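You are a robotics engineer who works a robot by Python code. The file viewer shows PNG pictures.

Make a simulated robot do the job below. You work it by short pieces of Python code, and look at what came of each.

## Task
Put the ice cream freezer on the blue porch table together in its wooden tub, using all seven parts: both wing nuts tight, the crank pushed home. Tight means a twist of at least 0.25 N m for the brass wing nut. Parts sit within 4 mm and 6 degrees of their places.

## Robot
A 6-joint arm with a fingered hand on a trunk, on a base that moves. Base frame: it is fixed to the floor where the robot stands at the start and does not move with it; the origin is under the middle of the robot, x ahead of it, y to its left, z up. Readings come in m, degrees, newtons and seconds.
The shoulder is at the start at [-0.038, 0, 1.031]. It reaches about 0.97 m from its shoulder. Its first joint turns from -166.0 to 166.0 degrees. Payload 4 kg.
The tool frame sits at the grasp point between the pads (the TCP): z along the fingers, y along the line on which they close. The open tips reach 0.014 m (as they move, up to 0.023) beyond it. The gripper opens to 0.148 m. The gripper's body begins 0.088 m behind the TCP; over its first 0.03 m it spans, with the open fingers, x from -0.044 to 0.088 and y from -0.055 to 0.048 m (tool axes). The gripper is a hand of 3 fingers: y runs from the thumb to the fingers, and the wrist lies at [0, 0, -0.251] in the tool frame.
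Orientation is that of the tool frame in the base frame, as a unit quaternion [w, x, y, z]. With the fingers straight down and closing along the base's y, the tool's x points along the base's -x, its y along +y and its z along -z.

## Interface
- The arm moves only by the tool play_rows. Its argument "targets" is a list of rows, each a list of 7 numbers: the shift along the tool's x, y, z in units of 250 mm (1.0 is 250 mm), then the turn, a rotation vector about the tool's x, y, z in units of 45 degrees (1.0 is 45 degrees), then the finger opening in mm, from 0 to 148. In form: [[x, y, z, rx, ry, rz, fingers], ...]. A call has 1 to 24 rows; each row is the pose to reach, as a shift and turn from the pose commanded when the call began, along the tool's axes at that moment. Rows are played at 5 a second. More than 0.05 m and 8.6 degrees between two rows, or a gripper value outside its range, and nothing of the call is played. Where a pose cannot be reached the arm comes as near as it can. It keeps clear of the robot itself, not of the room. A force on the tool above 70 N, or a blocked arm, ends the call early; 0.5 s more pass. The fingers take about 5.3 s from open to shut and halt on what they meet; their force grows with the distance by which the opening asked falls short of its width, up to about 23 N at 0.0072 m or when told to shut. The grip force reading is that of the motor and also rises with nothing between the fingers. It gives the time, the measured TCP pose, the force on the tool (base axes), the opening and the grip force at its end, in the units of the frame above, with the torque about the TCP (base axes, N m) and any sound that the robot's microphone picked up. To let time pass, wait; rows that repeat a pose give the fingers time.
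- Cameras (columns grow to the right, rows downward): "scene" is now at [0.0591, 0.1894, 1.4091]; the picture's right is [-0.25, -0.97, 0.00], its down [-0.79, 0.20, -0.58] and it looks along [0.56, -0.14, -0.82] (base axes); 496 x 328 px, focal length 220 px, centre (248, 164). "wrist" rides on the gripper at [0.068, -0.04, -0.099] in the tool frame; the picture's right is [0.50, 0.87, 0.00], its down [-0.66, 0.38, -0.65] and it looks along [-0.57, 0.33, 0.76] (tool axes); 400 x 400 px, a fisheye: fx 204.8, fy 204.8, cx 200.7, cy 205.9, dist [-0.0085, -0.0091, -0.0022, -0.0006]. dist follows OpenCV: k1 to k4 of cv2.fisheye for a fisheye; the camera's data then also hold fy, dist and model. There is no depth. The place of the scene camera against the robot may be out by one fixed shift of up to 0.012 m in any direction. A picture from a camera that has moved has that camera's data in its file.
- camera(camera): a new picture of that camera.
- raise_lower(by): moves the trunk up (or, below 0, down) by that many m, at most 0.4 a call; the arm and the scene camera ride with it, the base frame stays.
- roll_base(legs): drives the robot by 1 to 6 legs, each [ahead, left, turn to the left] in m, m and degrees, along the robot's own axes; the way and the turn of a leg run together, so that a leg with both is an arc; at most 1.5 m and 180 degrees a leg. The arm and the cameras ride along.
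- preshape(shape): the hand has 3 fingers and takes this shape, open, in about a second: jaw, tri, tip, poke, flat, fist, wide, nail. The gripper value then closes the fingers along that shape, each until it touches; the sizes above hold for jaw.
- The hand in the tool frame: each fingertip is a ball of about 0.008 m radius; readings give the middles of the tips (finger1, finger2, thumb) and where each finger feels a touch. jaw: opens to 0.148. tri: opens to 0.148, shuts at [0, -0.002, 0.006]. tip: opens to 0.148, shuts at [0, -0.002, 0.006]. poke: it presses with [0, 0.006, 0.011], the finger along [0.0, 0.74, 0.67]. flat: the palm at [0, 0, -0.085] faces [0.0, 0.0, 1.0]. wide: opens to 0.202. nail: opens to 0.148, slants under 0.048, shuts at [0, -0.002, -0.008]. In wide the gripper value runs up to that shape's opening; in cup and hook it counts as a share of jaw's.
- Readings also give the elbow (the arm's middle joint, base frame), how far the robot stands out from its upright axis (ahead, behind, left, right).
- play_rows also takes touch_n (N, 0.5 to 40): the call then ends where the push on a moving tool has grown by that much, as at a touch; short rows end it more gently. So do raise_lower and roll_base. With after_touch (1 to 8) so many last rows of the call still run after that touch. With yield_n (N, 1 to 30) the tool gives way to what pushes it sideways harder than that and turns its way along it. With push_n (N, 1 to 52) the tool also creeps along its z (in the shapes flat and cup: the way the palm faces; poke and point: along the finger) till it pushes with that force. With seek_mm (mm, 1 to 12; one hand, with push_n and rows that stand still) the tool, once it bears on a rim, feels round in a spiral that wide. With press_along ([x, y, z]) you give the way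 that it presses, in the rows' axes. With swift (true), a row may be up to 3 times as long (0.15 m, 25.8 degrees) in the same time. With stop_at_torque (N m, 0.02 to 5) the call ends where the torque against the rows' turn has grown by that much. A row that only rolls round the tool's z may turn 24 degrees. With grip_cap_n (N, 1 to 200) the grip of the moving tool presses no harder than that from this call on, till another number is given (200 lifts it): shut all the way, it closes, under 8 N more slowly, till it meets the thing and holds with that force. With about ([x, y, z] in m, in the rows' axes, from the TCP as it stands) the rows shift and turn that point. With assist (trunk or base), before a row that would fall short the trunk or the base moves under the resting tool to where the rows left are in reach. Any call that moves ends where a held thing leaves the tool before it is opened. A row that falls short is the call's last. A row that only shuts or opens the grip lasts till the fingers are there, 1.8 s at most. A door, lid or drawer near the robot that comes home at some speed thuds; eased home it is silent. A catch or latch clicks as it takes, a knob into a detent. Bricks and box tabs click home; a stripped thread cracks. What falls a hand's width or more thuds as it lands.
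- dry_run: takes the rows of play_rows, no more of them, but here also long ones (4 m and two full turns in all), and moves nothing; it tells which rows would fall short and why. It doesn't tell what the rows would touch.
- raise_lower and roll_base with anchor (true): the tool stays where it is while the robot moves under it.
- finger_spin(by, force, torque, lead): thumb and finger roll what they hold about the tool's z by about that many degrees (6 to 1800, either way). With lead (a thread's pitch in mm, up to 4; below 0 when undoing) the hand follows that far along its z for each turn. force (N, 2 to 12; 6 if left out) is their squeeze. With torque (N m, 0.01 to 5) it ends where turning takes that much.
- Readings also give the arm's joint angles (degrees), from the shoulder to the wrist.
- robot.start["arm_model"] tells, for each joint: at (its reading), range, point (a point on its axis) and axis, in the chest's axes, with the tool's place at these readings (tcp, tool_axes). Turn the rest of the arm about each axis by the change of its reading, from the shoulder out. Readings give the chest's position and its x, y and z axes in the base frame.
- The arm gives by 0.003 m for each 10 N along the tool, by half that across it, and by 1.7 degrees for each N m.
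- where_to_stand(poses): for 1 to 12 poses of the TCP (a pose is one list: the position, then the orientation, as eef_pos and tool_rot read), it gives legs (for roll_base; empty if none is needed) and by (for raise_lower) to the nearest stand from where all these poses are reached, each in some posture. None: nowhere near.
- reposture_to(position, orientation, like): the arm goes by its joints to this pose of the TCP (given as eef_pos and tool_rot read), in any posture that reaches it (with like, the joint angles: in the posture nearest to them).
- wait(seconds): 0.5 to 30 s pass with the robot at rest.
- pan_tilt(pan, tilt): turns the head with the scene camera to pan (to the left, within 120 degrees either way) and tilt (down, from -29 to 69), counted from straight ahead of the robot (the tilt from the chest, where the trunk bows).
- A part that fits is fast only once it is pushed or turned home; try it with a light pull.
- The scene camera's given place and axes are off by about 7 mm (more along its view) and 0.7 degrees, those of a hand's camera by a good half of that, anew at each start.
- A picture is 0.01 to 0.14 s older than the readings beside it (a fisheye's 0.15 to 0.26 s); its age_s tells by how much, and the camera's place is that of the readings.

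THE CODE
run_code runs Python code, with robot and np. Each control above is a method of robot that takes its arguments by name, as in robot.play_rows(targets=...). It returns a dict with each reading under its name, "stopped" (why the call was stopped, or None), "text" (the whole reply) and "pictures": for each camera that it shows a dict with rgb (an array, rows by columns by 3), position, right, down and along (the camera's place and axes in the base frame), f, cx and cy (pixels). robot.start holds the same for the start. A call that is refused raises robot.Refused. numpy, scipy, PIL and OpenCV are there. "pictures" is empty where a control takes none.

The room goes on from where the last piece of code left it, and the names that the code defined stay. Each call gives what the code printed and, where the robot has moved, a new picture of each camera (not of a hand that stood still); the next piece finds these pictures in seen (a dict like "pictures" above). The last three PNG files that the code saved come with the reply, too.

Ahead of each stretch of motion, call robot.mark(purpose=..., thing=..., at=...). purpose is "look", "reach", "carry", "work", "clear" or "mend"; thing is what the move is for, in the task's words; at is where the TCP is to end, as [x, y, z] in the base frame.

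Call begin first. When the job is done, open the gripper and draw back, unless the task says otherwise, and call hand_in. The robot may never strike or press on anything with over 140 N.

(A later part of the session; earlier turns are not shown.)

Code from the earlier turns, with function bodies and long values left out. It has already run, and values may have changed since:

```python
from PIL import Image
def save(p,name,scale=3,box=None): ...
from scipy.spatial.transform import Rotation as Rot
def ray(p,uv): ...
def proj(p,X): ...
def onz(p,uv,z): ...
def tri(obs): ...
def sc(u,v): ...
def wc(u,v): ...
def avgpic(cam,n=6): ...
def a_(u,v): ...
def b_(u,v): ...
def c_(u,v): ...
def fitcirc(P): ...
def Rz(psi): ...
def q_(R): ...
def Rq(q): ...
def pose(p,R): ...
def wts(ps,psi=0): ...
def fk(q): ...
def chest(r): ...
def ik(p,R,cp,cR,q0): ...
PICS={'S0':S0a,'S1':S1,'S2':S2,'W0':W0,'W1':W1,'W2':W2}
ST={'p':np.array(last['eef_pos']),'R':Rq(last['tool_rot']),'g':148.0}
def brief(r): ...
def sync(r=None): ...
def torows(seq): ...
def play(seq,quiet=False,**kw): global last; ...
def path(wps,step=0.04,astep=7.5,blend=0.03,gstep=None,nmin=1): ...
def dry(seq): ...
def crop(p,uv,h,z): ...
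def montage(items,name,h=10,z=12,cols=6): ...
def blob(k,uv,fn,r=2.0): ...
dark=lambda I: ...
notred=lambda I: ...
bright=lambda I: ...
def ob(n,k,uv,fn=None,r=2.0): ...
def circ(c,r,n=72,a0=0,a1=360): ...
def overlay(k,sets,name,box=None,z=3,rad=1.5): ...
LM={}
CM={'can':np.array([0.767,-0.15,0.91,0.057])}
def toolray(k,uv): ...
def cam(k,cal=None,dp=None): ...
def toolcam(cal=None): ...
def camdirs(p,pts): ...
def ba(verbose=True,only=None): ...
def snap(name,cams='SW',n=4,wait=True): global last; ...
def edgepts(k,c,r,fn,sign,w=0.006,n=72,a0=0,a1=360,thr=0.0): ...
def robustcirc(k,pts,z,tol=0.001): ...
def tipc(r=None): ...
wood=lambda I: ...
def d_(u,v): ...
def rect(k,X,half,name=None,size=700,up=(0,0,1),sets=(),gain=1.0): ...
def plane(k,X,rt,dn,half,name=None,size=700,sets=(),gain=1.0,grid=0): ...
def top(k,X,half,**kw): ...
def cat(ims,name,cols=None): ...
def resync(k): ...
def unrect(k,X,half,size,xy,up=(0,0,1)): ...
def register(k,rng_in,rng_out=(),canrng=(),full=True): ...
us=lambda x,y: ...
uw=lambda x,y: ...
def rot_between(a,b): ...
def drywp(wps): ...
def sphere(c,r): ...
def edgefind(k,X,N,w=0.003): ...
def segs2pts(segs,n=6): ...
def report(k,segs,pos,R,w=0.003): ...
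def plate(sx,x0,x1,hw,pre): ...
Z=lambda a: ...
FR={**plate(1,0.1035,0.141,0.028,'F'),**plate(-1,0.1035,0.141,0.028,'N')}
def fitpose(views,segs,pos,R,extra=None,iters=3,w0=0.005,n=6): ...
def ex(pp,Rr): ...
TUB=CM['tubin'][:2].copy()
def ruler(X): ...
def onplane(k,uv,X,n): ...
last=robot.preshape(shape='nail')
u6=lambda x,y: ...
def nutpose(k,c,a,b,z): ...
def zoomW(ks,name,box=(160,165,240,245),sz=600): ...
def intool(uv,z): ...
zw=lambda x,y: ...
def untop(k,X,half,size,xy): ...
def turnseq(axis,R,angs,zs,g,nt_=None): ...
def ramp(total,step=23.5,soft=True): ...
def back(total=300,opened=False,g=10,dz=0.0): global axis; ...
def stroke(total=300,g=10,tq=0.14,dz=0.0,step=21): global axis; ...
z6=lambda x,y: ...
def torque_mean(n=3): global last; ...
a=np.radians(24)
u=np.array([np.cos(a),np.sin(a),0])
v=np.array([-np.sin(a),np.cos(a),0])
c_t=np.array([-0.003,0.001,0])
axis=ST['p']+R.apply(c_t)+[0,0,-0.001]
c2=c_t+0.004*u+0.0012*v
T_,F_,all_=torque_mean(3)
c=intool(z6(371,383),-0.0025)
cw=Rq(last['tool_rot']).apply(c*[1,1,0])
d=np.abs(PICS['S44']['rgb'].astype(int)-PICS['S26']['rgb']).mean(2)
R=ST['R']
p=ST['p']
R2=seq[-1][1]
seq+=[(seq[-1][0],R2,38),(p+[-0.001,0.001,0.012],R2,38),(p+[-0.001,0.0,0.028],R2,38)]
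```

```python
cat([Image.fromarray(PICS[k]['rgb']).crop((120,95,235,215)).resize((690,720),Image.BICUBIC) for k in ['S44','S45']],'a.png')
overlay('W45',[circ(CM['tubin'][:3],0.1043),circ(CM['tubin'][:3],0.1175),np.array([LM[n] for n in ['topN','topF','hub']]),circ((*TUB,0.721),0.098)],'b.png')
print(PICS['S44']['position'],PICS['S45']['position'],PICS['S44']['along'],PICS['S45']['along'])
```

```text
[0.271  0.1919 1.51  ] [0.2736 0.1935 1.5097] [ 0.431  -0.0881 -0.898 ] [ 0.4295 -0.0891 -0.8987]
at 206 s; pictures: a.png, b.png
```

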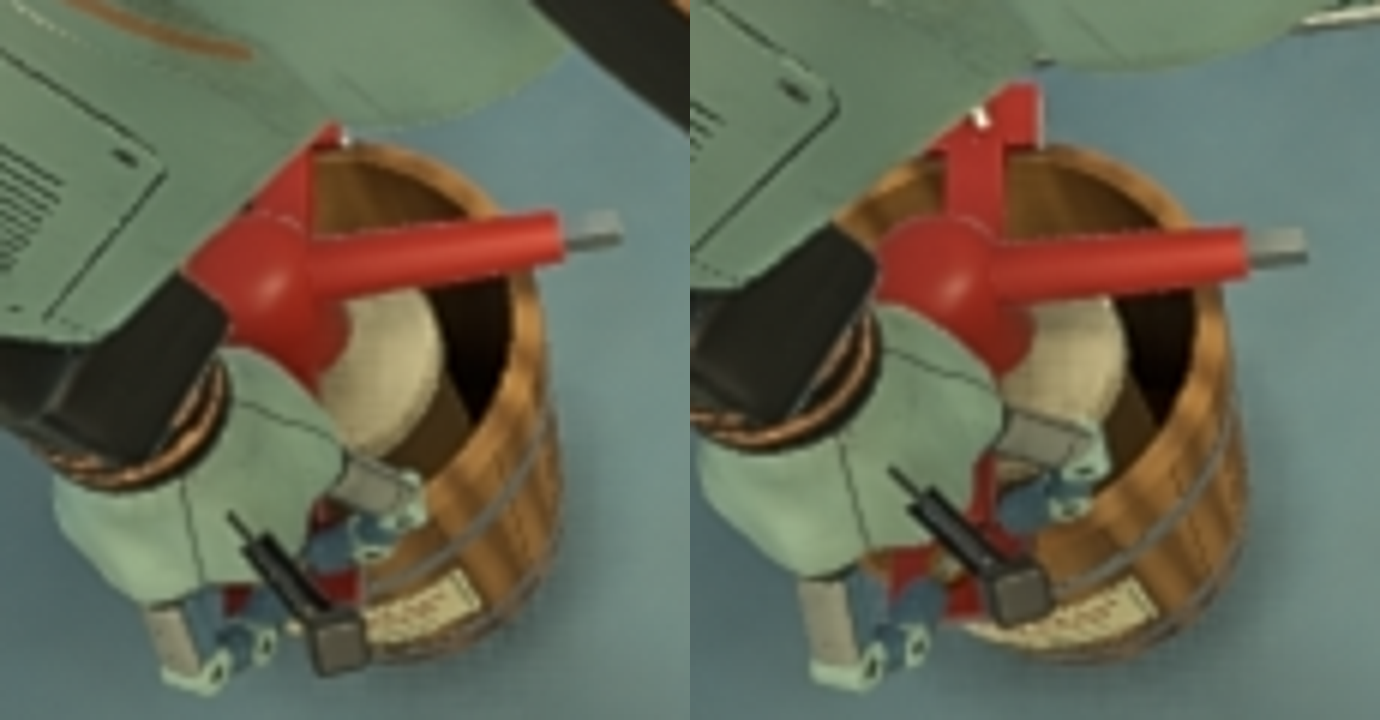

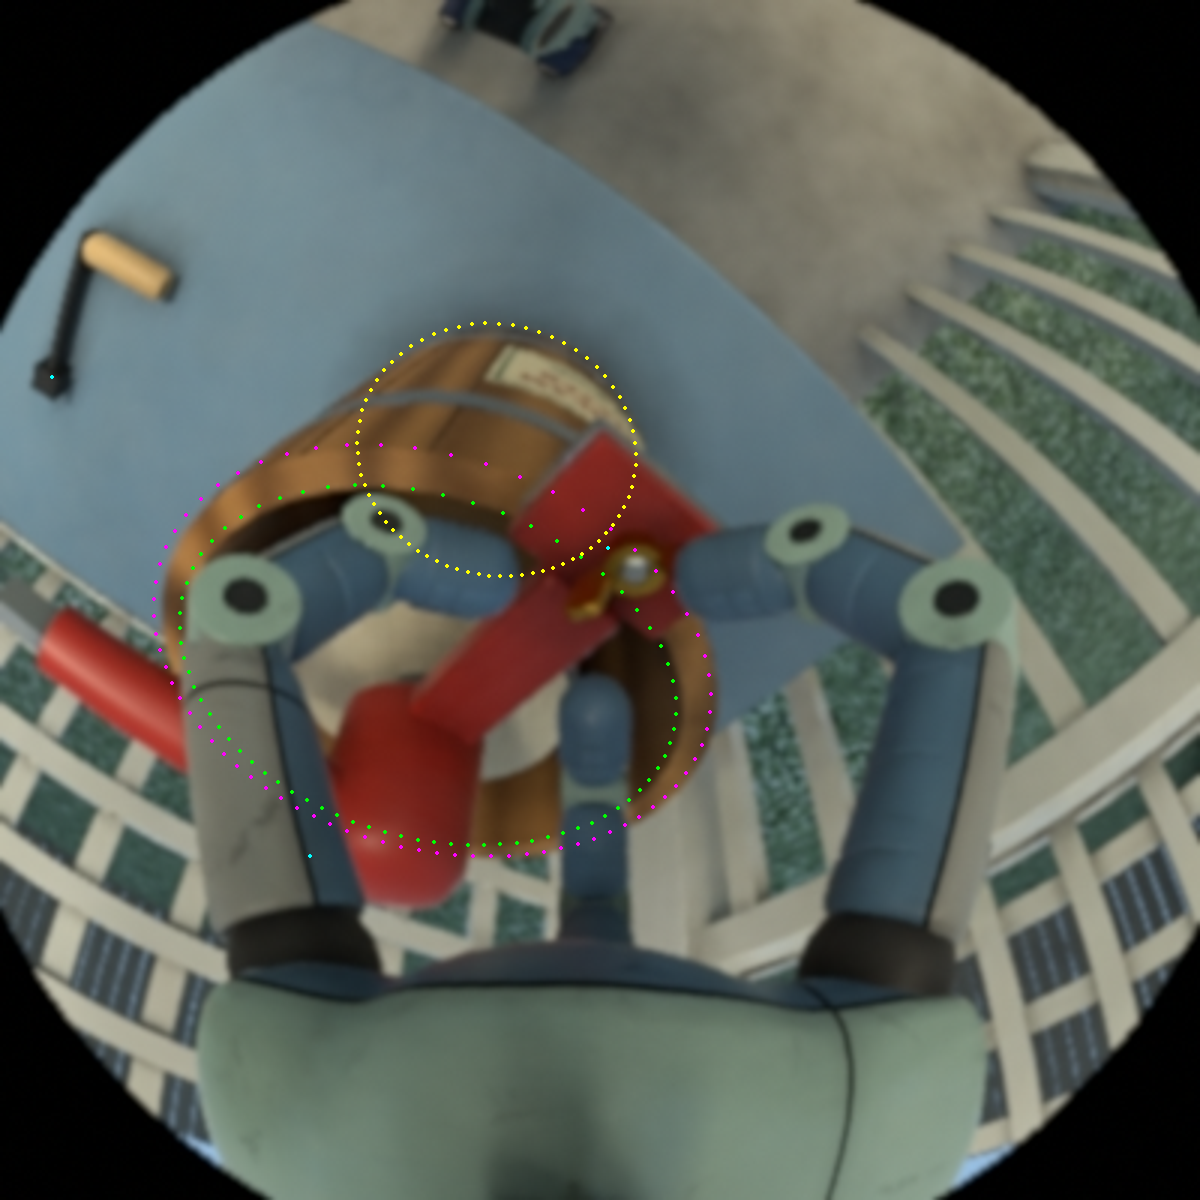

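```python
def wingaz(k,c,b):
    C=onz(cam(k),c,0.968);B=onz(cam(k),b,0.978);v=B-C;return C,round(np.degrees(np.arctan2(v[1],v[0])),1),np.linalg.norm(v[:2])
print(wingaz('W43',z6(348,375),z6(232,490)),wingaz('W44',z6(371,383),z6(265,503)),wingaz('W45',(140+500/7,125+455/7),(140+385/7,125+553/7)))
resync('W45')
nB=np.array([0.7947,-0.3768,0.735])
robot.mark(purpose='reach',thing='second wing nut',at=[nB[0],nB[1],0.726])
R=Rz(-92);t_=np.r_[nB[:2],0]+R.apply((0,0.0015,0))
seq=path([((0.495,0.34,1.04),Rz(2),36),((0.55,0.10,1.045),Rz(-30),34),((0.77,-0.32,0.85),Rz(-82),30),(t_+[0,0,0.79],R,30),(t_+[0,0,0.757],R,30)],blend=0.015)
d=dry(seq)
if 'every row' in d['text']:
    r=play(seq,grip_cap_n=5);snap('46')
    save(PICS['W46'],'a.png',6,(100,110,300,270));save(PICS['S46'],'b.png',8,(110,85,245,215))
```

```text
(array([0.4967, 0.3587, 0.968 ]), np.float64(-11.5), np.float64(0.015404188069874003)) (array([0.4965, 0.3575, 0.968 ]), np.float64(-20.1), np.float64(0.015172319244120944)) (array([0.4969, 0.368 , 0.968 ]), np.float64(-27.6), np.float64(0.014168736000165183))
resync [ 0.6  0.7 -1. ]
dry: every row is in reach
fingertips at the last pose, as now bent (base frame): [[0.809, -0.356, 0.766], [0.806, -0.403, 0.766], [0.767, -0.377, 0.766]]
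t 212.4 pos [0.7936, -0.3763, 0.7577] rv [-92.1   0.2   0. ] F [0.7, -0.1, 0.2] T [-0.01, -0.01, 0.01] w 0.0303 gf 0.0 stopped None
   tips [[0.0204, 0.0119, -0.0079], [-0.0199, 0.0127, -0.0081], [-0.0002, -0.0248, -0.0081]] q [32.8, 76.6, 0.0, 40.0, 3.9, 58.3, -32.2]
   >> joints allow a turn about the tool's z of: [200.0, -140.0]
settled [0.7936, -0.3762, 0.7579] -cmd [-2.6  0.7  0.9] ['mean force: [-0.03, -0.17, -0.04]'] T [-0.02, 0.01, 0.01]
at 213 s; pictures: scene, wrist, a.png, b.png
```

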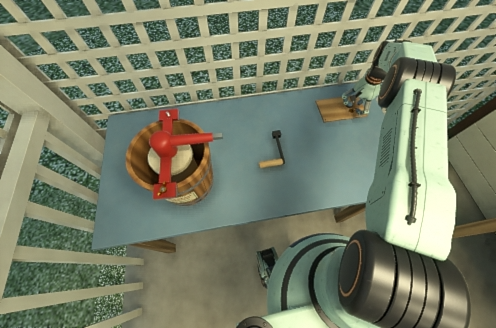

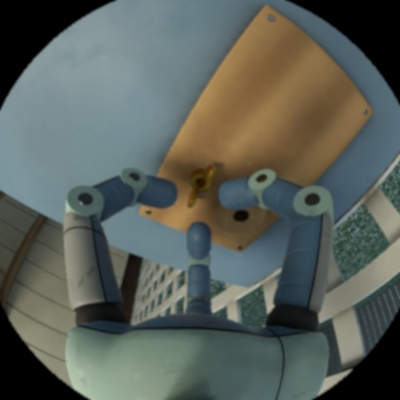

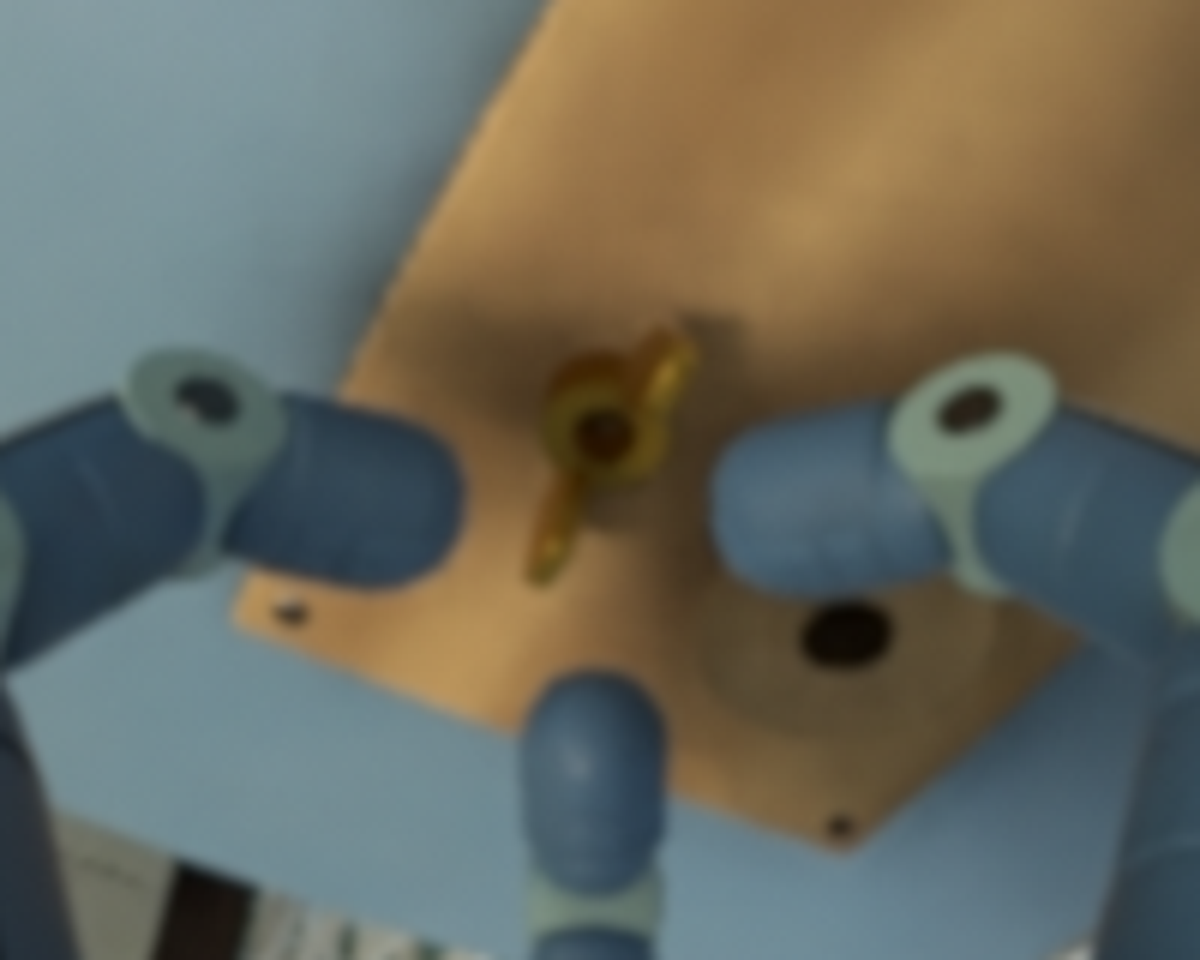

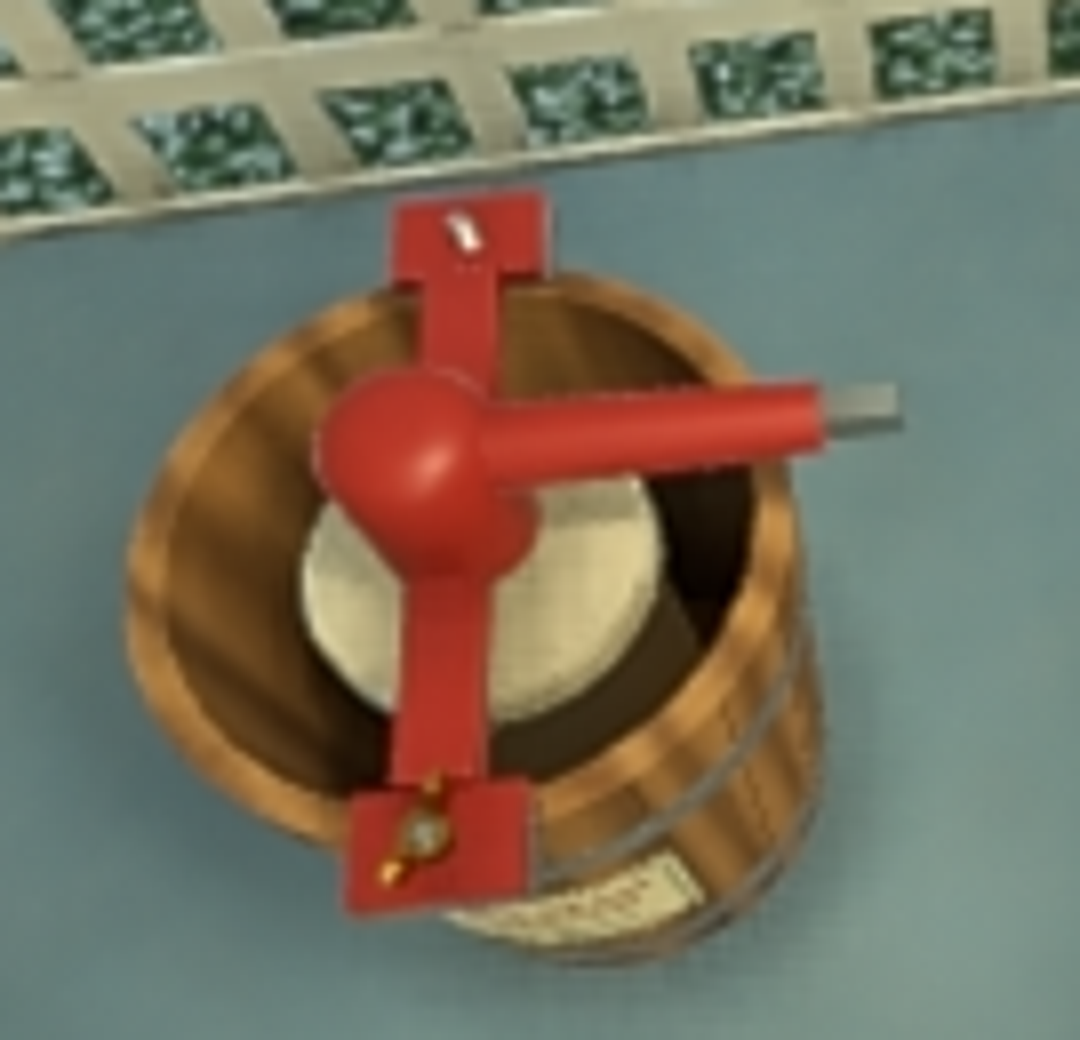

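```python
resync('W46')
C,ya=nutpose('W46',u6(604,433),u6(680,358),u6(551,552),0.7355);print(C,ya,onz(cam('W46'),u6(847,635),0.751))
R=ST['R'];p=np.r_[C[:2],0.731]+R.apply((-0.0003,0.0012,0))
r=play(path([(p+[0,0,0.018],R,30),(p,R,30)],step=0.007,blend=0),touch_n=3)
if not r['stopped']:
    r=play([(p,R,30)]*5,push_n=3)
snap('47')
save(PICS['W47'],'a.png',8,(140,140,260,260))
```

```text
resync [-2.2 -0.1  0.8]
[ 0.7947 -0.3763  0.7355] -90.40229165461982 [ 0.8319 -0.3796  0.751 ]
t 214.7 pos [0.7969, -0.3775, 0.732] rv [-92.1   0.1  -0.1] F [0.7, -0.5, -1.2] T [0.01, 0.03, -0.02] w 0.0303 gf 0.0 stopped None
   tips [[0.0204, 0.0119, -0.0079], [-0.0199, 0.0127, -0.0081], [-0.0002, -0.0248, -0.0081]] q [32.6, 81.1, 0.0, 35.0, 3.9, 58.6, -32.0]
   >> joints allow a turn about the tool's z of: [200.0, -140.0]
t 215.8 pos [0.7959, -0.378, 0.727] rv [-92.3   0.   -0.2] F [-0.9, 0.6, 3.5] T [0.04, -0.01, 0.01] w 0.0303 gf 0.0 stopped None
   tips [[0.0204, 0.0119, -0.0079], [-0.0199, 0.0127, -0.0081], [-0.0002, -0.0248, -0.0081]] q [32.5, 81.9, 0.0, 33.9, 3.9, 58.8, -31.9]
   >> mean force: [-0.14, -0.19, 1.21]
   >> touch: [[0.0172, 0.0096, -0.0003], [-0.0154, 0.0088, 0.0003], [0.0003, -0.0236, 0.0001]]
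   >> joints allow a turn about the tool's z of: [200.0, -140.0]
settled [0.796, -0.378, 0.727] -cmd [0.1 0.  0. ] ['mean force: [-0.58, 0.44, 3.0]', 'touch: [[0.0168, 0.01, 0.0], [-0.0153, 0.0105, -0.0005], [0.0005, -0.0229, 0.0002]]'] T [0.02, -0.01, 0.01]
at 216 s; pictures: scene, wrist, a.png
```

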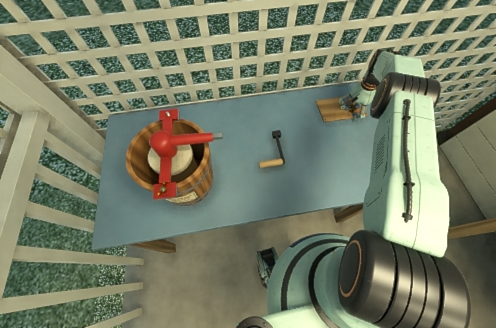

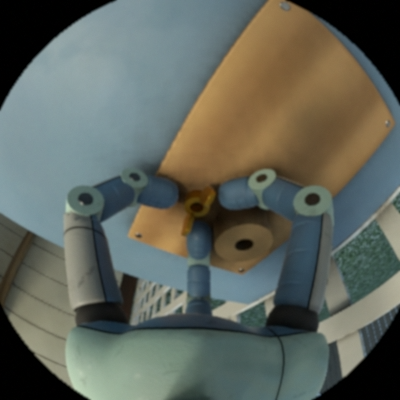

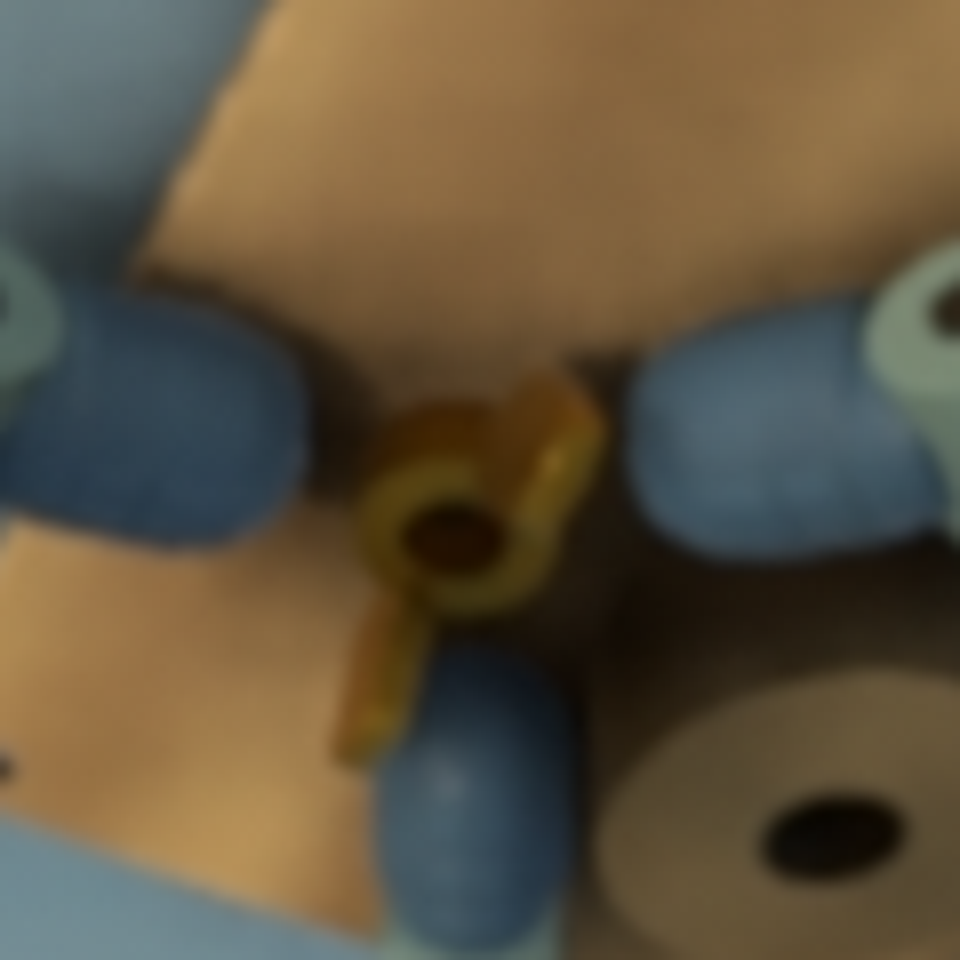

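```python
R=ST['R'];p=ST['p']
r=play([(p,R,0)]*4,push_n=3,grip_cap_n=5);snap('48',cams='W',wait=False)
flat=lambda pp,Rr:np.r_[(pp[2]-0.9597)/0.0001,Rr.apply((0,0,1))[:2]/0.0005]
names=['Fend','F+y','F-y','Nend','N+y','N-y','Nin+','Nin-']
pa,Ra=fitpose({'S26':names},FR,np.r_[TUB,0.9597],Z(-2),flat)
pb,Rb=fitpose({'S46':names},FR,np.r_[TUB+[0.0,0.003],0.9597],Z(-5),flat)
mv=lambda X:pb+(Rb*Ra.inv()).apply(np.array(X)-pa)
SF2=mv(LM['topF']);print(SF2,mv(LM['topN']),mv(np.r_[TUB,0.96]))
robot.mark(purpose='carry',thing='second wing nut',at=[float(SF2[0]),float(SF2[1]),0.967])
R=ST['R'];p=ST['p']
r=play([(p+[0,0,dz],R,0) for dz in (0.006,0.014,0.022,0.03,0.038)]);snap('49',cams='W',wait=False)
zoomW(['W48','W49'],'a.png')
```

```text
t 218.4 pos [0.7961, -0.3784, 0.7267] rv [-92.3   0.   -0.2] F [-0.9, 0.9, 6.2] T [0.02, -0.02, -0.01] w 0.0148 gf 5.1 stopped None
   tips [[0.0118, 0.0079, -0.0092], [-0.0109, 0.006, -0.0092], [-0.0003, -0.0148, -0.0095]] q [32.5, 82.1, 0.0, 33.8, 3.9, 58.9, -32.0]
   >> mean force: [-0.28, 0.05, 2.86]
   >> touch: [[0.0099, 0.0055, -0.0064], [-0.0068, 0.0026, -0.0078], [0.0008, -0.0116, -0.0063]]
   >> joints allow a turn about the tool's z of: [200.0, -140.0]
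pos [0.6181 0.3523 0.9597] ypr [-1.9  0.   0. ] sd [0.3 0.2 0.1 0.5 0.5 2. ] {'S26Fend': 0.1, 'S26F+y': -0.1, 'S26F-y': 0.1, 'S26Nend': 0.6, 'S26N+y': -0.1, 'S26N-y': 0.1, 'S26Nin+': -0.3, 'S26Nin-': 0.2} [-0.   0.1 -0. ]
pos [0.6193 0.3563 0.9597] ypr [-5.11  0.    0.  ] sd [0.3 0.2 0.1 0.5 0.5 1.9] {'S46Fend': 0.1, 'S46F+y': -0.0, 'S46F-y': 0.0, 'S46Nend': 0.6, 'S46N+y': -0.0, 'S46N-y': 0.0, 'S46Nin+': -0.3, 'S46Nin-': 0.2} [-0.   0.1 -0. ]
[0.7415 0.3456 0.9676] [0.4974 0.3692 0.9676] [0.6194 0.3573 0.96  ]
t 219.7 pos [0.7964, -0.3785, 0.7633] rv [-92.3   0.   -0.2] F [0.7, -0.4, 0.3] T [0.0, 0.01, -0.02] w 0.0141 gf 4.7 stopped None
   tips [[0.0117, 0.0067, -0.0094], [-0.0109, 0.006, -0.0092], [-0.0003, -0.0148, -0.0095]] q [32.8, 76.5, 0.0, 39.3, 3.9, 58.9, -32.2]
   >> touch: [[0.0092, 0.0027, -0.0088], [-0.0072, 0.0014, -0.0082], [0.0015, -0.0098, -0.009]]
   >> joints allow a turn about the tool's z of: [200.0, -140.0]
at 220 s; pictures: scene, wrist, a.png
```

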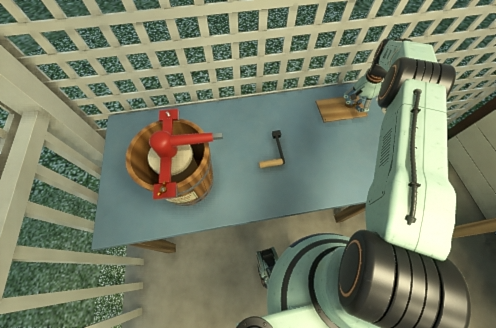

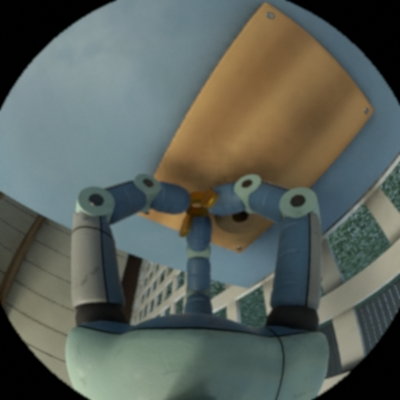

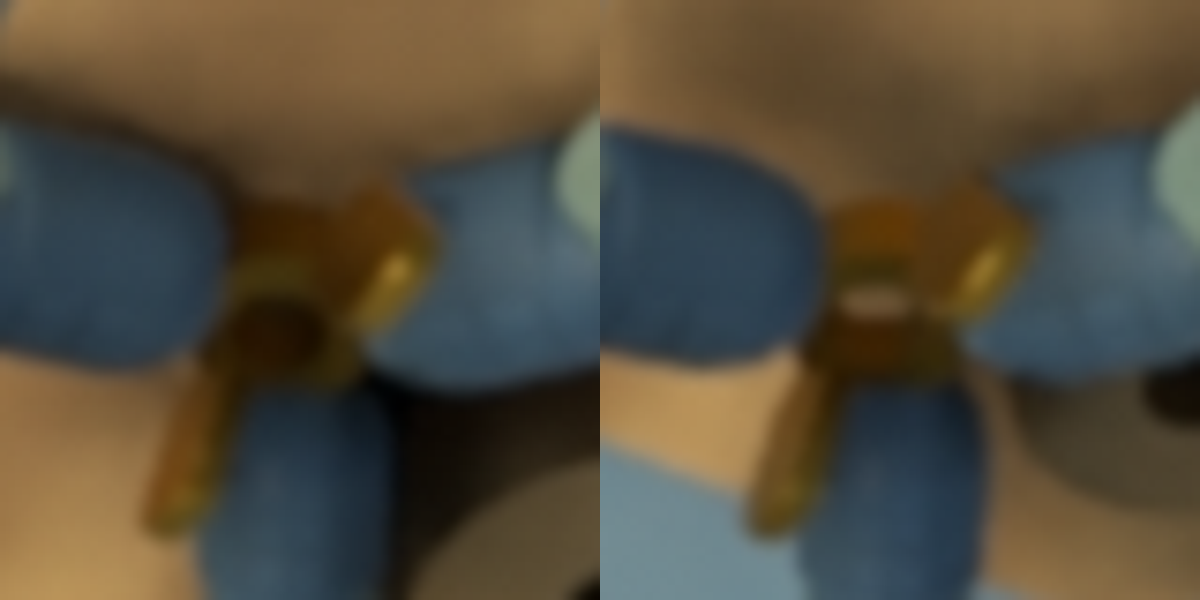

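```python
nt=np.array([0.001,-0.0017,0]);R=Rz(104);SF=np.r_[SF2[:2],0];t_=SF-R.apply(nt)
seq=path([((0.79,-0.34,0.84),Rz(-76)),((0.76,0.09,1.03),Rz(42)),(t_+[0,0,1.03],R),(t_+[0,0,0.989],R)],blend=0.015,step=0.036,astep=8)
d=dry(seq)
if 'every row' in d['text']:
    r=play(seq);snap('50')
    sets=[circ(SF+[0,0,0.968],0.004,12),circ((0.6194,0.3573,0.9468),0.1043)]
    overlay('W50',sets,'a.png');zoomW(['W34','W50'],'b.png')
```

```text
dry: would fall short: row 12, 13, 14 (row 12: joint 6 at its end (1 is at the shoulder); short by 0.008 m and 39.0 degrees; another posture of the arm reaches the last pose; with assist the robot looks for a place from which the rows are in reach)
fingertips at the last pose, as now bent (base frame): [[0.735, 0.333, 0.997], [0.73, 0.355, 0.997], [0.753, 0.35, 0.997]]
at 220 s; pictures: scene, wrist
```

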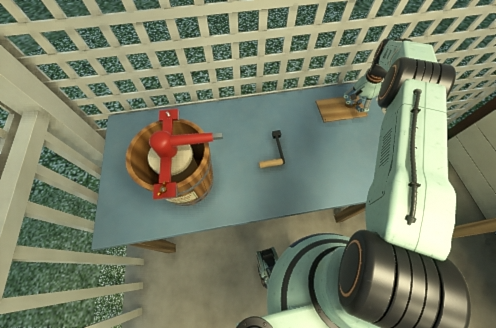

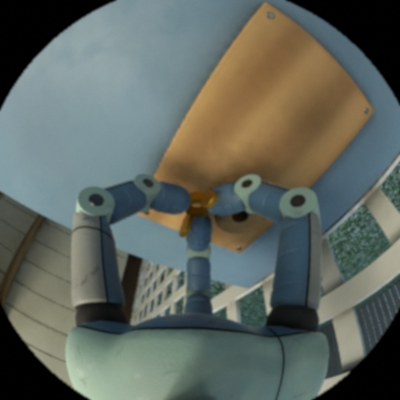

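```python
def torows(seq):
    Ri=ST['R'].inv();out=[];prev=np.zeros(3)
    for p,R,g in seq:
        rv=(Ri*R).as_rotvec(degrees=True);n=np.linalg.norm(rv)
        if n>1e-6:
            alt=rv*(1-360/n)
            if np.linalg.norm(alt-prev)<np.linalg.norm(rv-prev): rv=alt
        prev=rv;out.append([*map(float,Ri.apply(np.array(p)-ST['p'])/0.25),*map(float,rv/45),float(g)])
    return out
d=dry(seq)
if 'every row' in d['text']:
    r=play(seq);snap('50')
    sets=[circ(SF+[0,0,0.968],0.004,12),circ((0.6194,0.3573,0.9468),0.1043)]
    overlay('W50',sets,'a.png');zoomW(['W34','W50'],'b.png')
```

```text
dry: every row is in reach
fingertips at the last pose, as now bent (base frame): [[0.735, 0.333, 0.997], [0.73, 0.355, 0.997], [0.753, 0.35, 0.997]]
t 226.2 pos [0.739, 0.3455, 0.9873] rv [103.8   0.    0.2] F [0.2, -0.2, -0.9] T [0.03, 0.0, -0.01] w 0.0134 gf 5.4 stopped None
   tips [[0.0117, 0.0067, -0.0094], [-0.0109, 0.006, -0.0092], [-0.0003, -0.0148, -0.0095]] q [-34.0, 42.9, 0.0, 69.6, -3.9, 62.3, -157.8]
   >> touch: [[0.0091, 0.0032, -0.0085], [-0.0072, 0.0022, -0.0089], [0.0014, -0.0105, -0.0091]]
   >> joints allow a turn about the tool's z of: [330.0, -10.0]
settled [0.739, 0.3453, 0.9878] -cmd [-0.6 -0.9 -1.2] ['mean force: [-0.02, 0.06, 0.13]', 'touch: [[0.0086, 0.003, -0.0088], [-0.0069, 0.0017, -0.0086], [0.0018, -0.0097, -0.009]]'] T [0.01, 0.0, 0.04]
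at 227 s; pictures: scene, wrist, a.png, b.png
```

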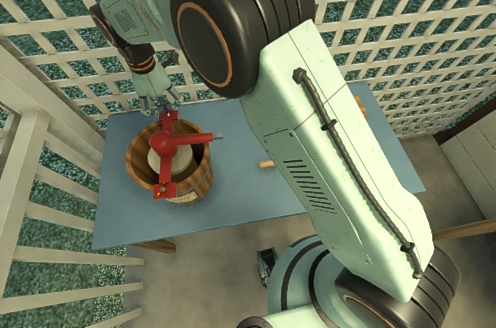

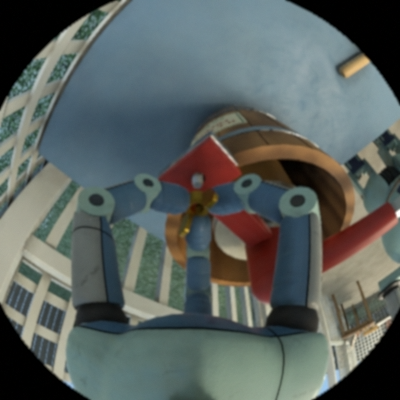

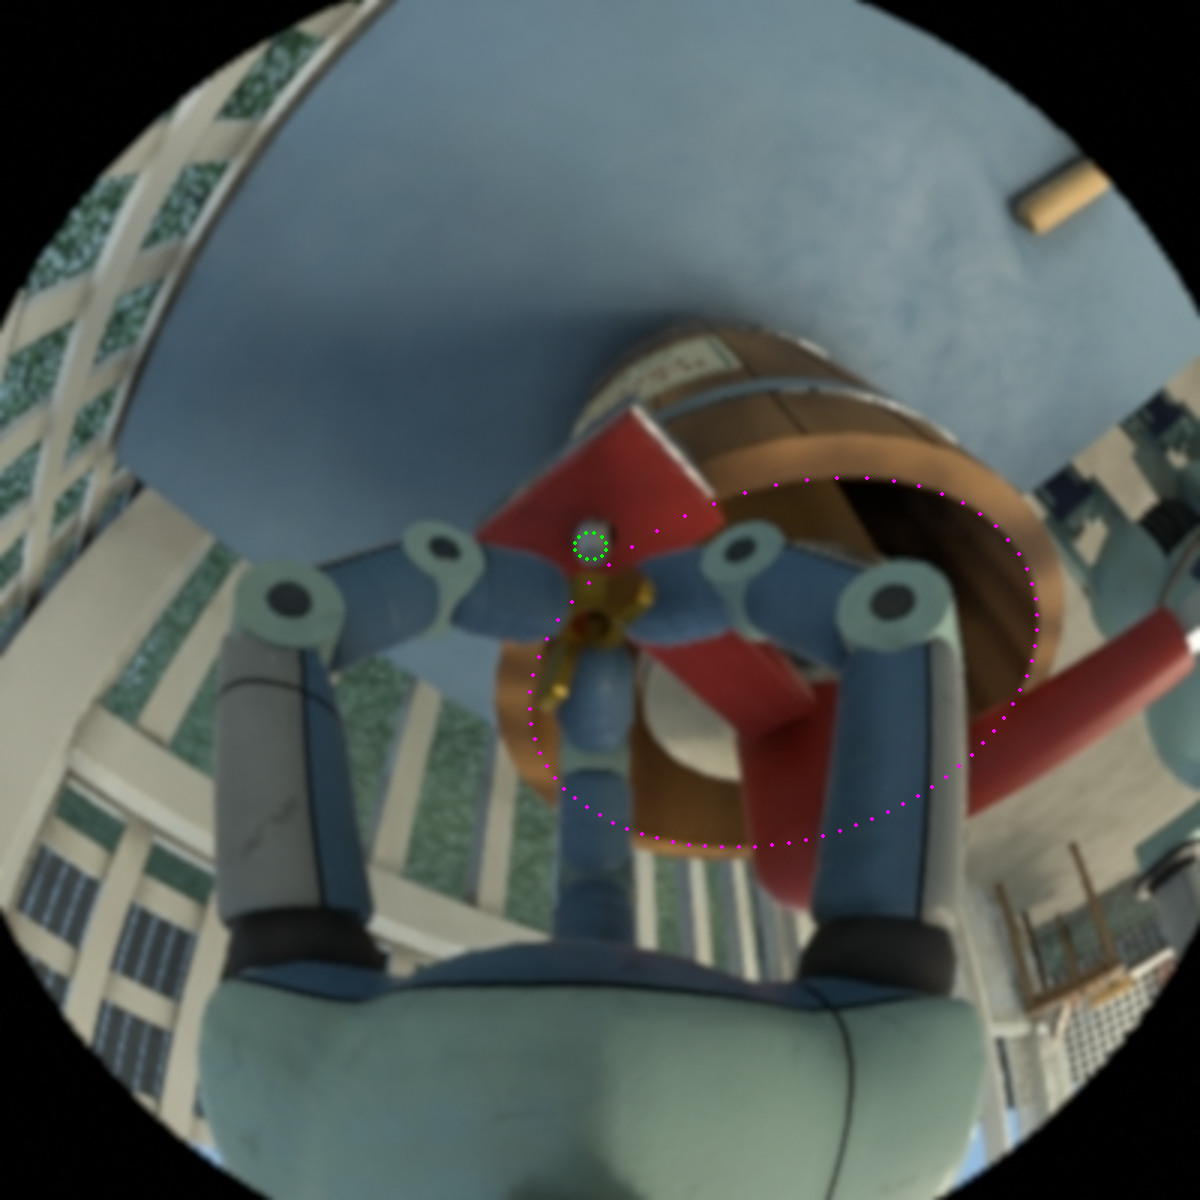

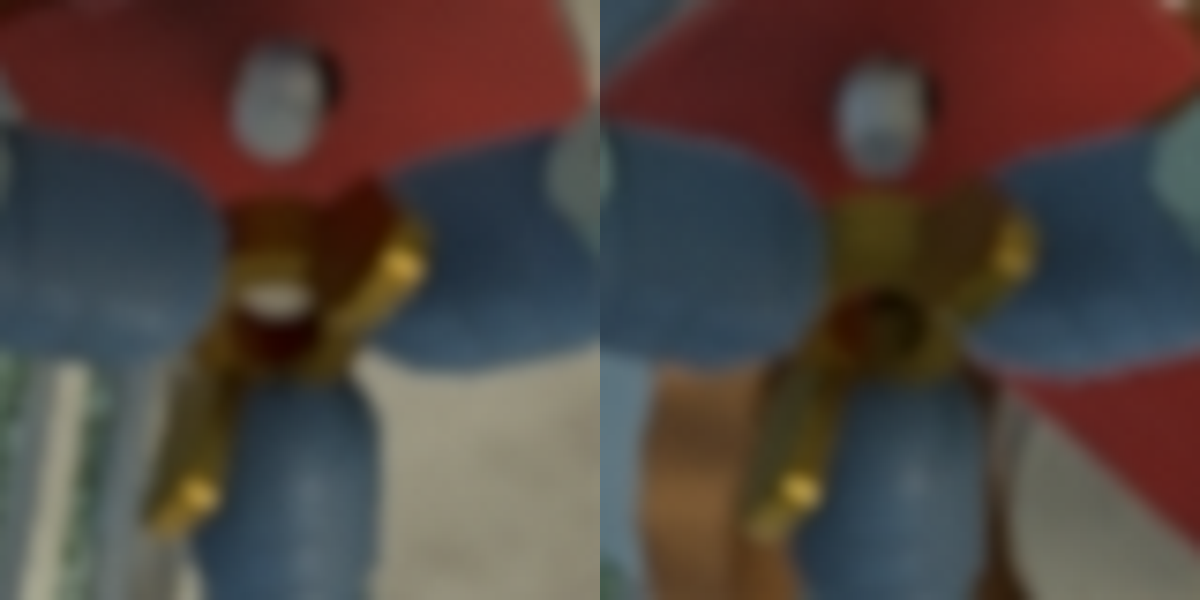

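```python
resync('W50')
st=onz(cam('W50'),zw(280,140),0.9678);nu=onz(cam('W50'),zw(277,323),ST['p'][2]+0.0095);print(st,nu,ST['p']+ST['R'].apply(nt))
d=0.5*((st-nu)+(SF-(ST['p']+ST['R'].apply(nt))))[:2];print(d)
R=ST['R'];p=ST['p']+np.r_[d,0];pxy=p[:2].copy()
seq=[(np.r_[p[:2],z],R,0) for z in (0.984,0.979,0.975,0.972,0.970,0.9685,0.967,0.9658,0.9646,0.9634)]
r=play(seq,touch_n=2.2);snap('51');zoomW(['W35','W51'],'a.png')
```

```text
resync [-0.8 -0.6 -0.8]
[0.7402 0.3465 0.9678] [0.7412 0.3449 0.9977] [0.7408 0.345  0.9882]
[-0.0001  0.0011]
t 229.5 pos [0.7381, 0.3475, 0.9646] rv [103.8  -0.1   0.2] F [0.4, -0.4, -0.2] T [0.0, 0.02, 0.01] w 0.0135 gf 5.5 stopped stopped in row 10: the force on the tool changed by as much as was asked; the commanded pose now lies on the row's line, as far along as the tool got
   tips [[0.0117, 0.0067, -0.0094], [-0.0109, 0.006, -0.0092], [-0.0003, -0.0148, -0.0095]] q [-34.1, 44.5, 0.0, 70.7, -4.0, 59.5, -157.6]
   >> touch: [[0.0095, 0.0014, -0.0086], [-0.0071, 0.0015, -0.0087], [0.0021, -0.0103, -0.0087]]
   >> joints allow a turn about the tool's z of: [330.0, -10.0]
   >> stopped in row 10: the force on the tool changed by as much as was asked; the commanded pose now lies on the row's line, as far along as the tool got
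settled [0.7381, 0.3475, 0.9646] -cmd [0. 0. 0.] ['mean force: [0.15, 0.07, 0.5]', 'touch: [[0.0098, 0.0022, -0.0088], [-0.0076, 0.0016, -0.0101], [0.0031, -0.0101, -0.0096]]'] T [-0.01, 0.0, -0.03]
at 230 s; pictures: scene, wrist, a.png
```

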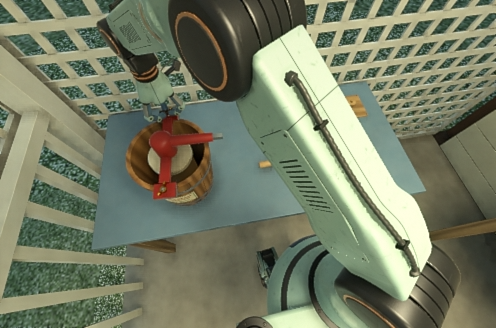

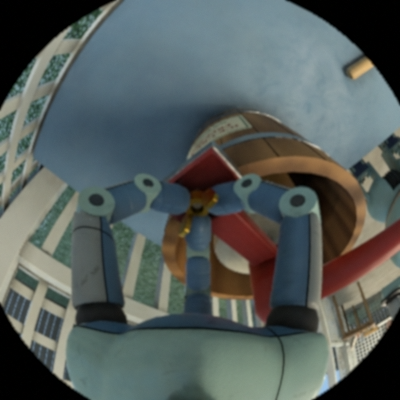

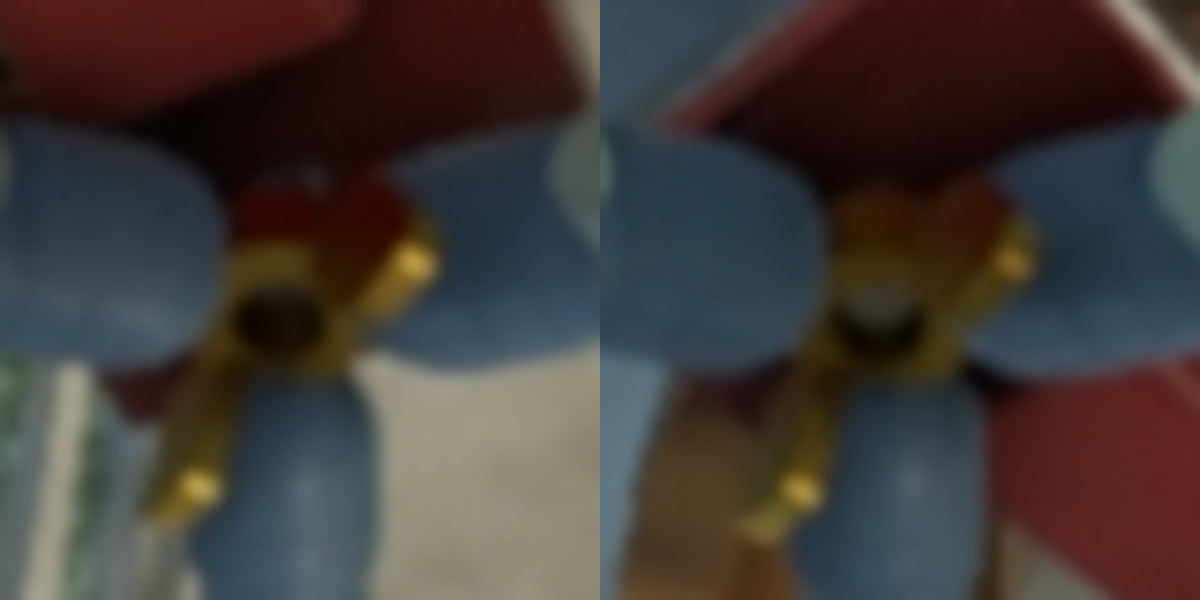

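```python
robot.mark(purpose='work',thing='second wing nut',at=[0.7415,0.3456,0.964])
axis=ST['p']+ST['R'].apply(nt)
r=stroke(320,g=0,tq=0.12,dz=-0.0007,step=18);snap('52');zoomW(['W37','W52'],'a.png',(140,145,260,265),720)
```

```text
t 234.2 pos [0.7383, 0.3456, 0.9645] rv [144.3   0.2   0.2] F [-0.3, 0.2, 2.3] T [-0.01, 0.03, 0.11] w 0.0135 gf 4.7 stopped None
   tips [[0.0123, 0.0069, -0.0083], [-0.0094, 0.0068, -0.0088], [0.0002, -0.015, -0.0077]] q [-33.8, 44.5, 0.0, 70.8, -3.7, 59.5, 161.5]
   >> touch: [[0.0067, 0.0045, -0.0078], [-0.0111, 0.0044, -0.0064], [0.0017, -0.0102, -0.0086]]
   >> joints allow a turn about the tool's z of: [10.0, -330.0]
settled [0.7382, 0.3455, 0.9644] -cmd [ 0.  -0.7  0.5] ['mean force: [-0.28, -0.94, 2.19]', 'touch: [[0.0074, 0.0043, -0.0083], [-0.0111, 0.005, -0.0058], [0.0011, -0.0097, -0.0079]]'] T [0.0, 0.04, 0.07]
at 235 s; pictures: scene, wrist, a.png
```

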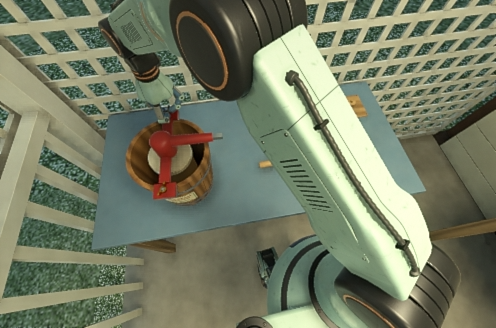

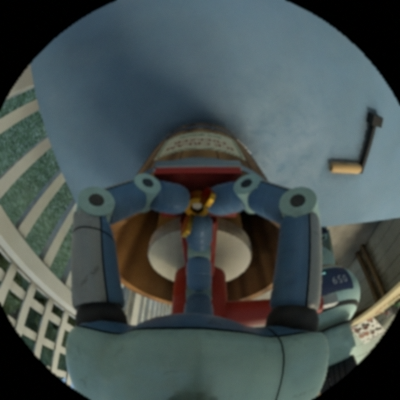

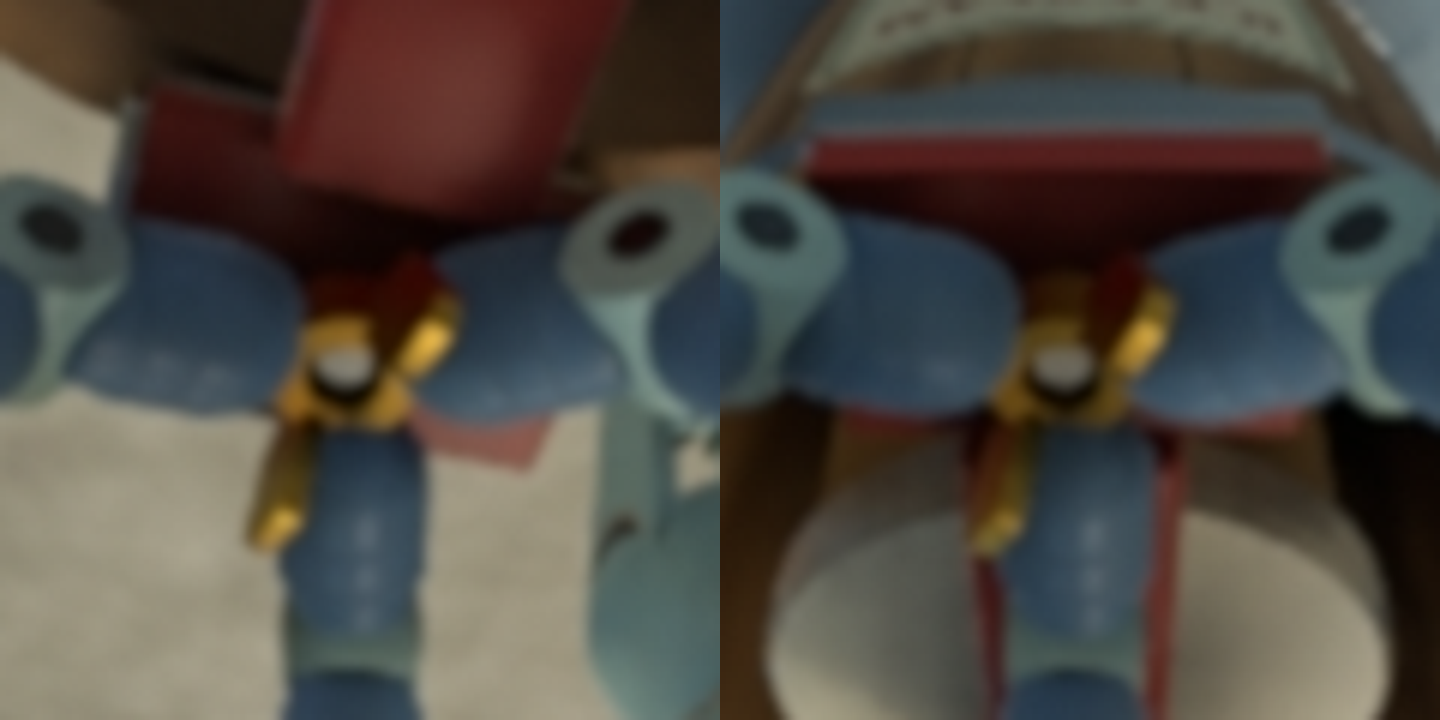

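```python
axis=axis+[0,0,0.0008];nt=np.array([0.0008,-0.0012,0]);ks=[]
for i in range(3):
    r=back(303 if i==0 else 300,g=10 if i<2 else 11)
    if r['stopped']: break
    r=stroke(g=10 if i<2 else 11,tq=0.12);snap(f'53_{i}',wait=False);ks.append(f'W53_{i}')
    if r['stopped']: break
zoomW(ks,'a.png',(140,145,260,265),500)
```

```text
t 241.6 pos [0.7401, 0.348, 0.9649] rv [87.1  0.2  0.2] F [0.8, 0.6, 0.2] T [0.01, 0.02, -0.01] w 0.0158 gf 3.6 stopped None
   tips [[0.0131, 0.0077, -0.0087], [-0.0142, 0.0071, -0.0091], [0.0009, -0.0156, -0.0091]] q [-34.0, 44.7, 0.0, 70.1, -3.7, 60.0, -141.1]
   >> touch: [[0.0095, 0.0033, -0.0076], [-0.0077, 0.0097, -0.0094], [0.0019, -0.0096, -0.0066]]
   >> joints allow a turn about the tool's z of: [310.0, -30.0]
t 245.2 pos [0.7379, 0.3472, 0.9641] rv [146.9   0.    0.3] F [-0.2, 0.7, 0.3] T [-0.03, -0.03, 0.06] w 0.013 gf 4.3 stopped None
   tips [[0.0138, 0.0081, -0.0083], [-0.0096, 0.006, -0.0105], [-0.0005, -0.014, -0.0074]] q [-34.0, 44.5, 0.0, 70.7, -3.9, 59.6, 159.2]
   >> touch: [[0.0081, 0.0026, -0.0067], [-0.0042, 0.0055, -0.0055], [0.0042, -0.011, -0.0071]]
   >> joints allow a turn about the tool's z of: [10.0, -330.0]
t 252.7 pos [0.7402, 0.3467, 0.9641] rv [87.2 -0.2  0.2] F [1.4, -5.0, 0.4] T [0.04, 0.04, 0.02] w 0.0189 gf 5.3 stopped None
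   tips [[0.0151, 0.006, -0.0087], [-0.0113, 0.0061, -0.0106], [-0.0001, -0.0165, -0.0093]] q [-34.1, 44.6, 0.0, 70.3, -4.2, 59.7, -141.0]
   >> touch: [[0.0088, 0.0095, -0.0073], [-0.0062, 0.004, -0.0058], [-0.0053, -0.0124, -0.0065]]
   >> joints allow a turn about the tool's z of: [310.0, -30.0]
t 256.4 pos [0.7394, 0.3464, 0.9631] rv [146.6   0.3   0.2] F [2.9, 0.5, 2.4] T [0.01, 0.02, 0.04] w 0.0151 gf 5.2 stopped None
   tips [[0.0136, 0.0048, -0.0089], [-0.0117, 0.0071, -0.0101], [-0.0002, -0.0137, -0.0089]] q [-33.8, 44.7, 0.0, 70.2, -3.7, 59.9, 159.1]
   >> touch: [[0.0081, 0.0083, -0.0052], [-0.0067, 0.0049, -0.005], [-0.0017, -0.0095, -0.0064]]
   >> joints allow a turn about the tool's z of: [10.0, -330.0]
t 263.5 pos [0.7388, 0.3478, 0.9656] rv [87.1  0.2 -0.2] F [-1.4, 0.0, 1.6] T [0.02, -0.01, 0.03] w 0.0162 gf 5.3 stopped None
   tips [[0.0125, 0.0067, -0.0102], [-0.0109, 0.0087, -0.0084], [-0.0001, -0.0151, -0.0098]] q [-34.1, 44.9, 0.0, 69.8, -4.1, 60.4, -140.9]
   >> touch: [[0.0074, 0.003, -0.0052], [-0.0114, 0.0013, -0.008], [0.0004, -0.0097, -0.0048]]
   >> joints allow a turn about the tool's z of: [310.0, -30.0]
t 267.1 pos [0.7393, 0.3446, 0.9649] rv [147.    0.4  -0. ] F [0.8, -4.5, 1.0] T [0.04, -0.04, 0.08] w 0.0136 gf 4.9 stopped None
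   tips [[0.0112, 0.0066, -0.0096], [-0.0097, 0.0081, -0.0088], [-0.0001, -0.0151, -0.0098]] q [-33.8, 44.6, 0.0, 70.3, -3.9, 60.2, 159.0]
   >> touch: [[0.0071, 0.0027, -0.0034], [-0.0096, 0.0014, -0.0068], [-0.0006, -0.0095, -0.0026]]
   >> joints allow a turn about the tool's z of: [10.0, -330.0]
at 267 s; pictures: scene, wrist, a.png
```

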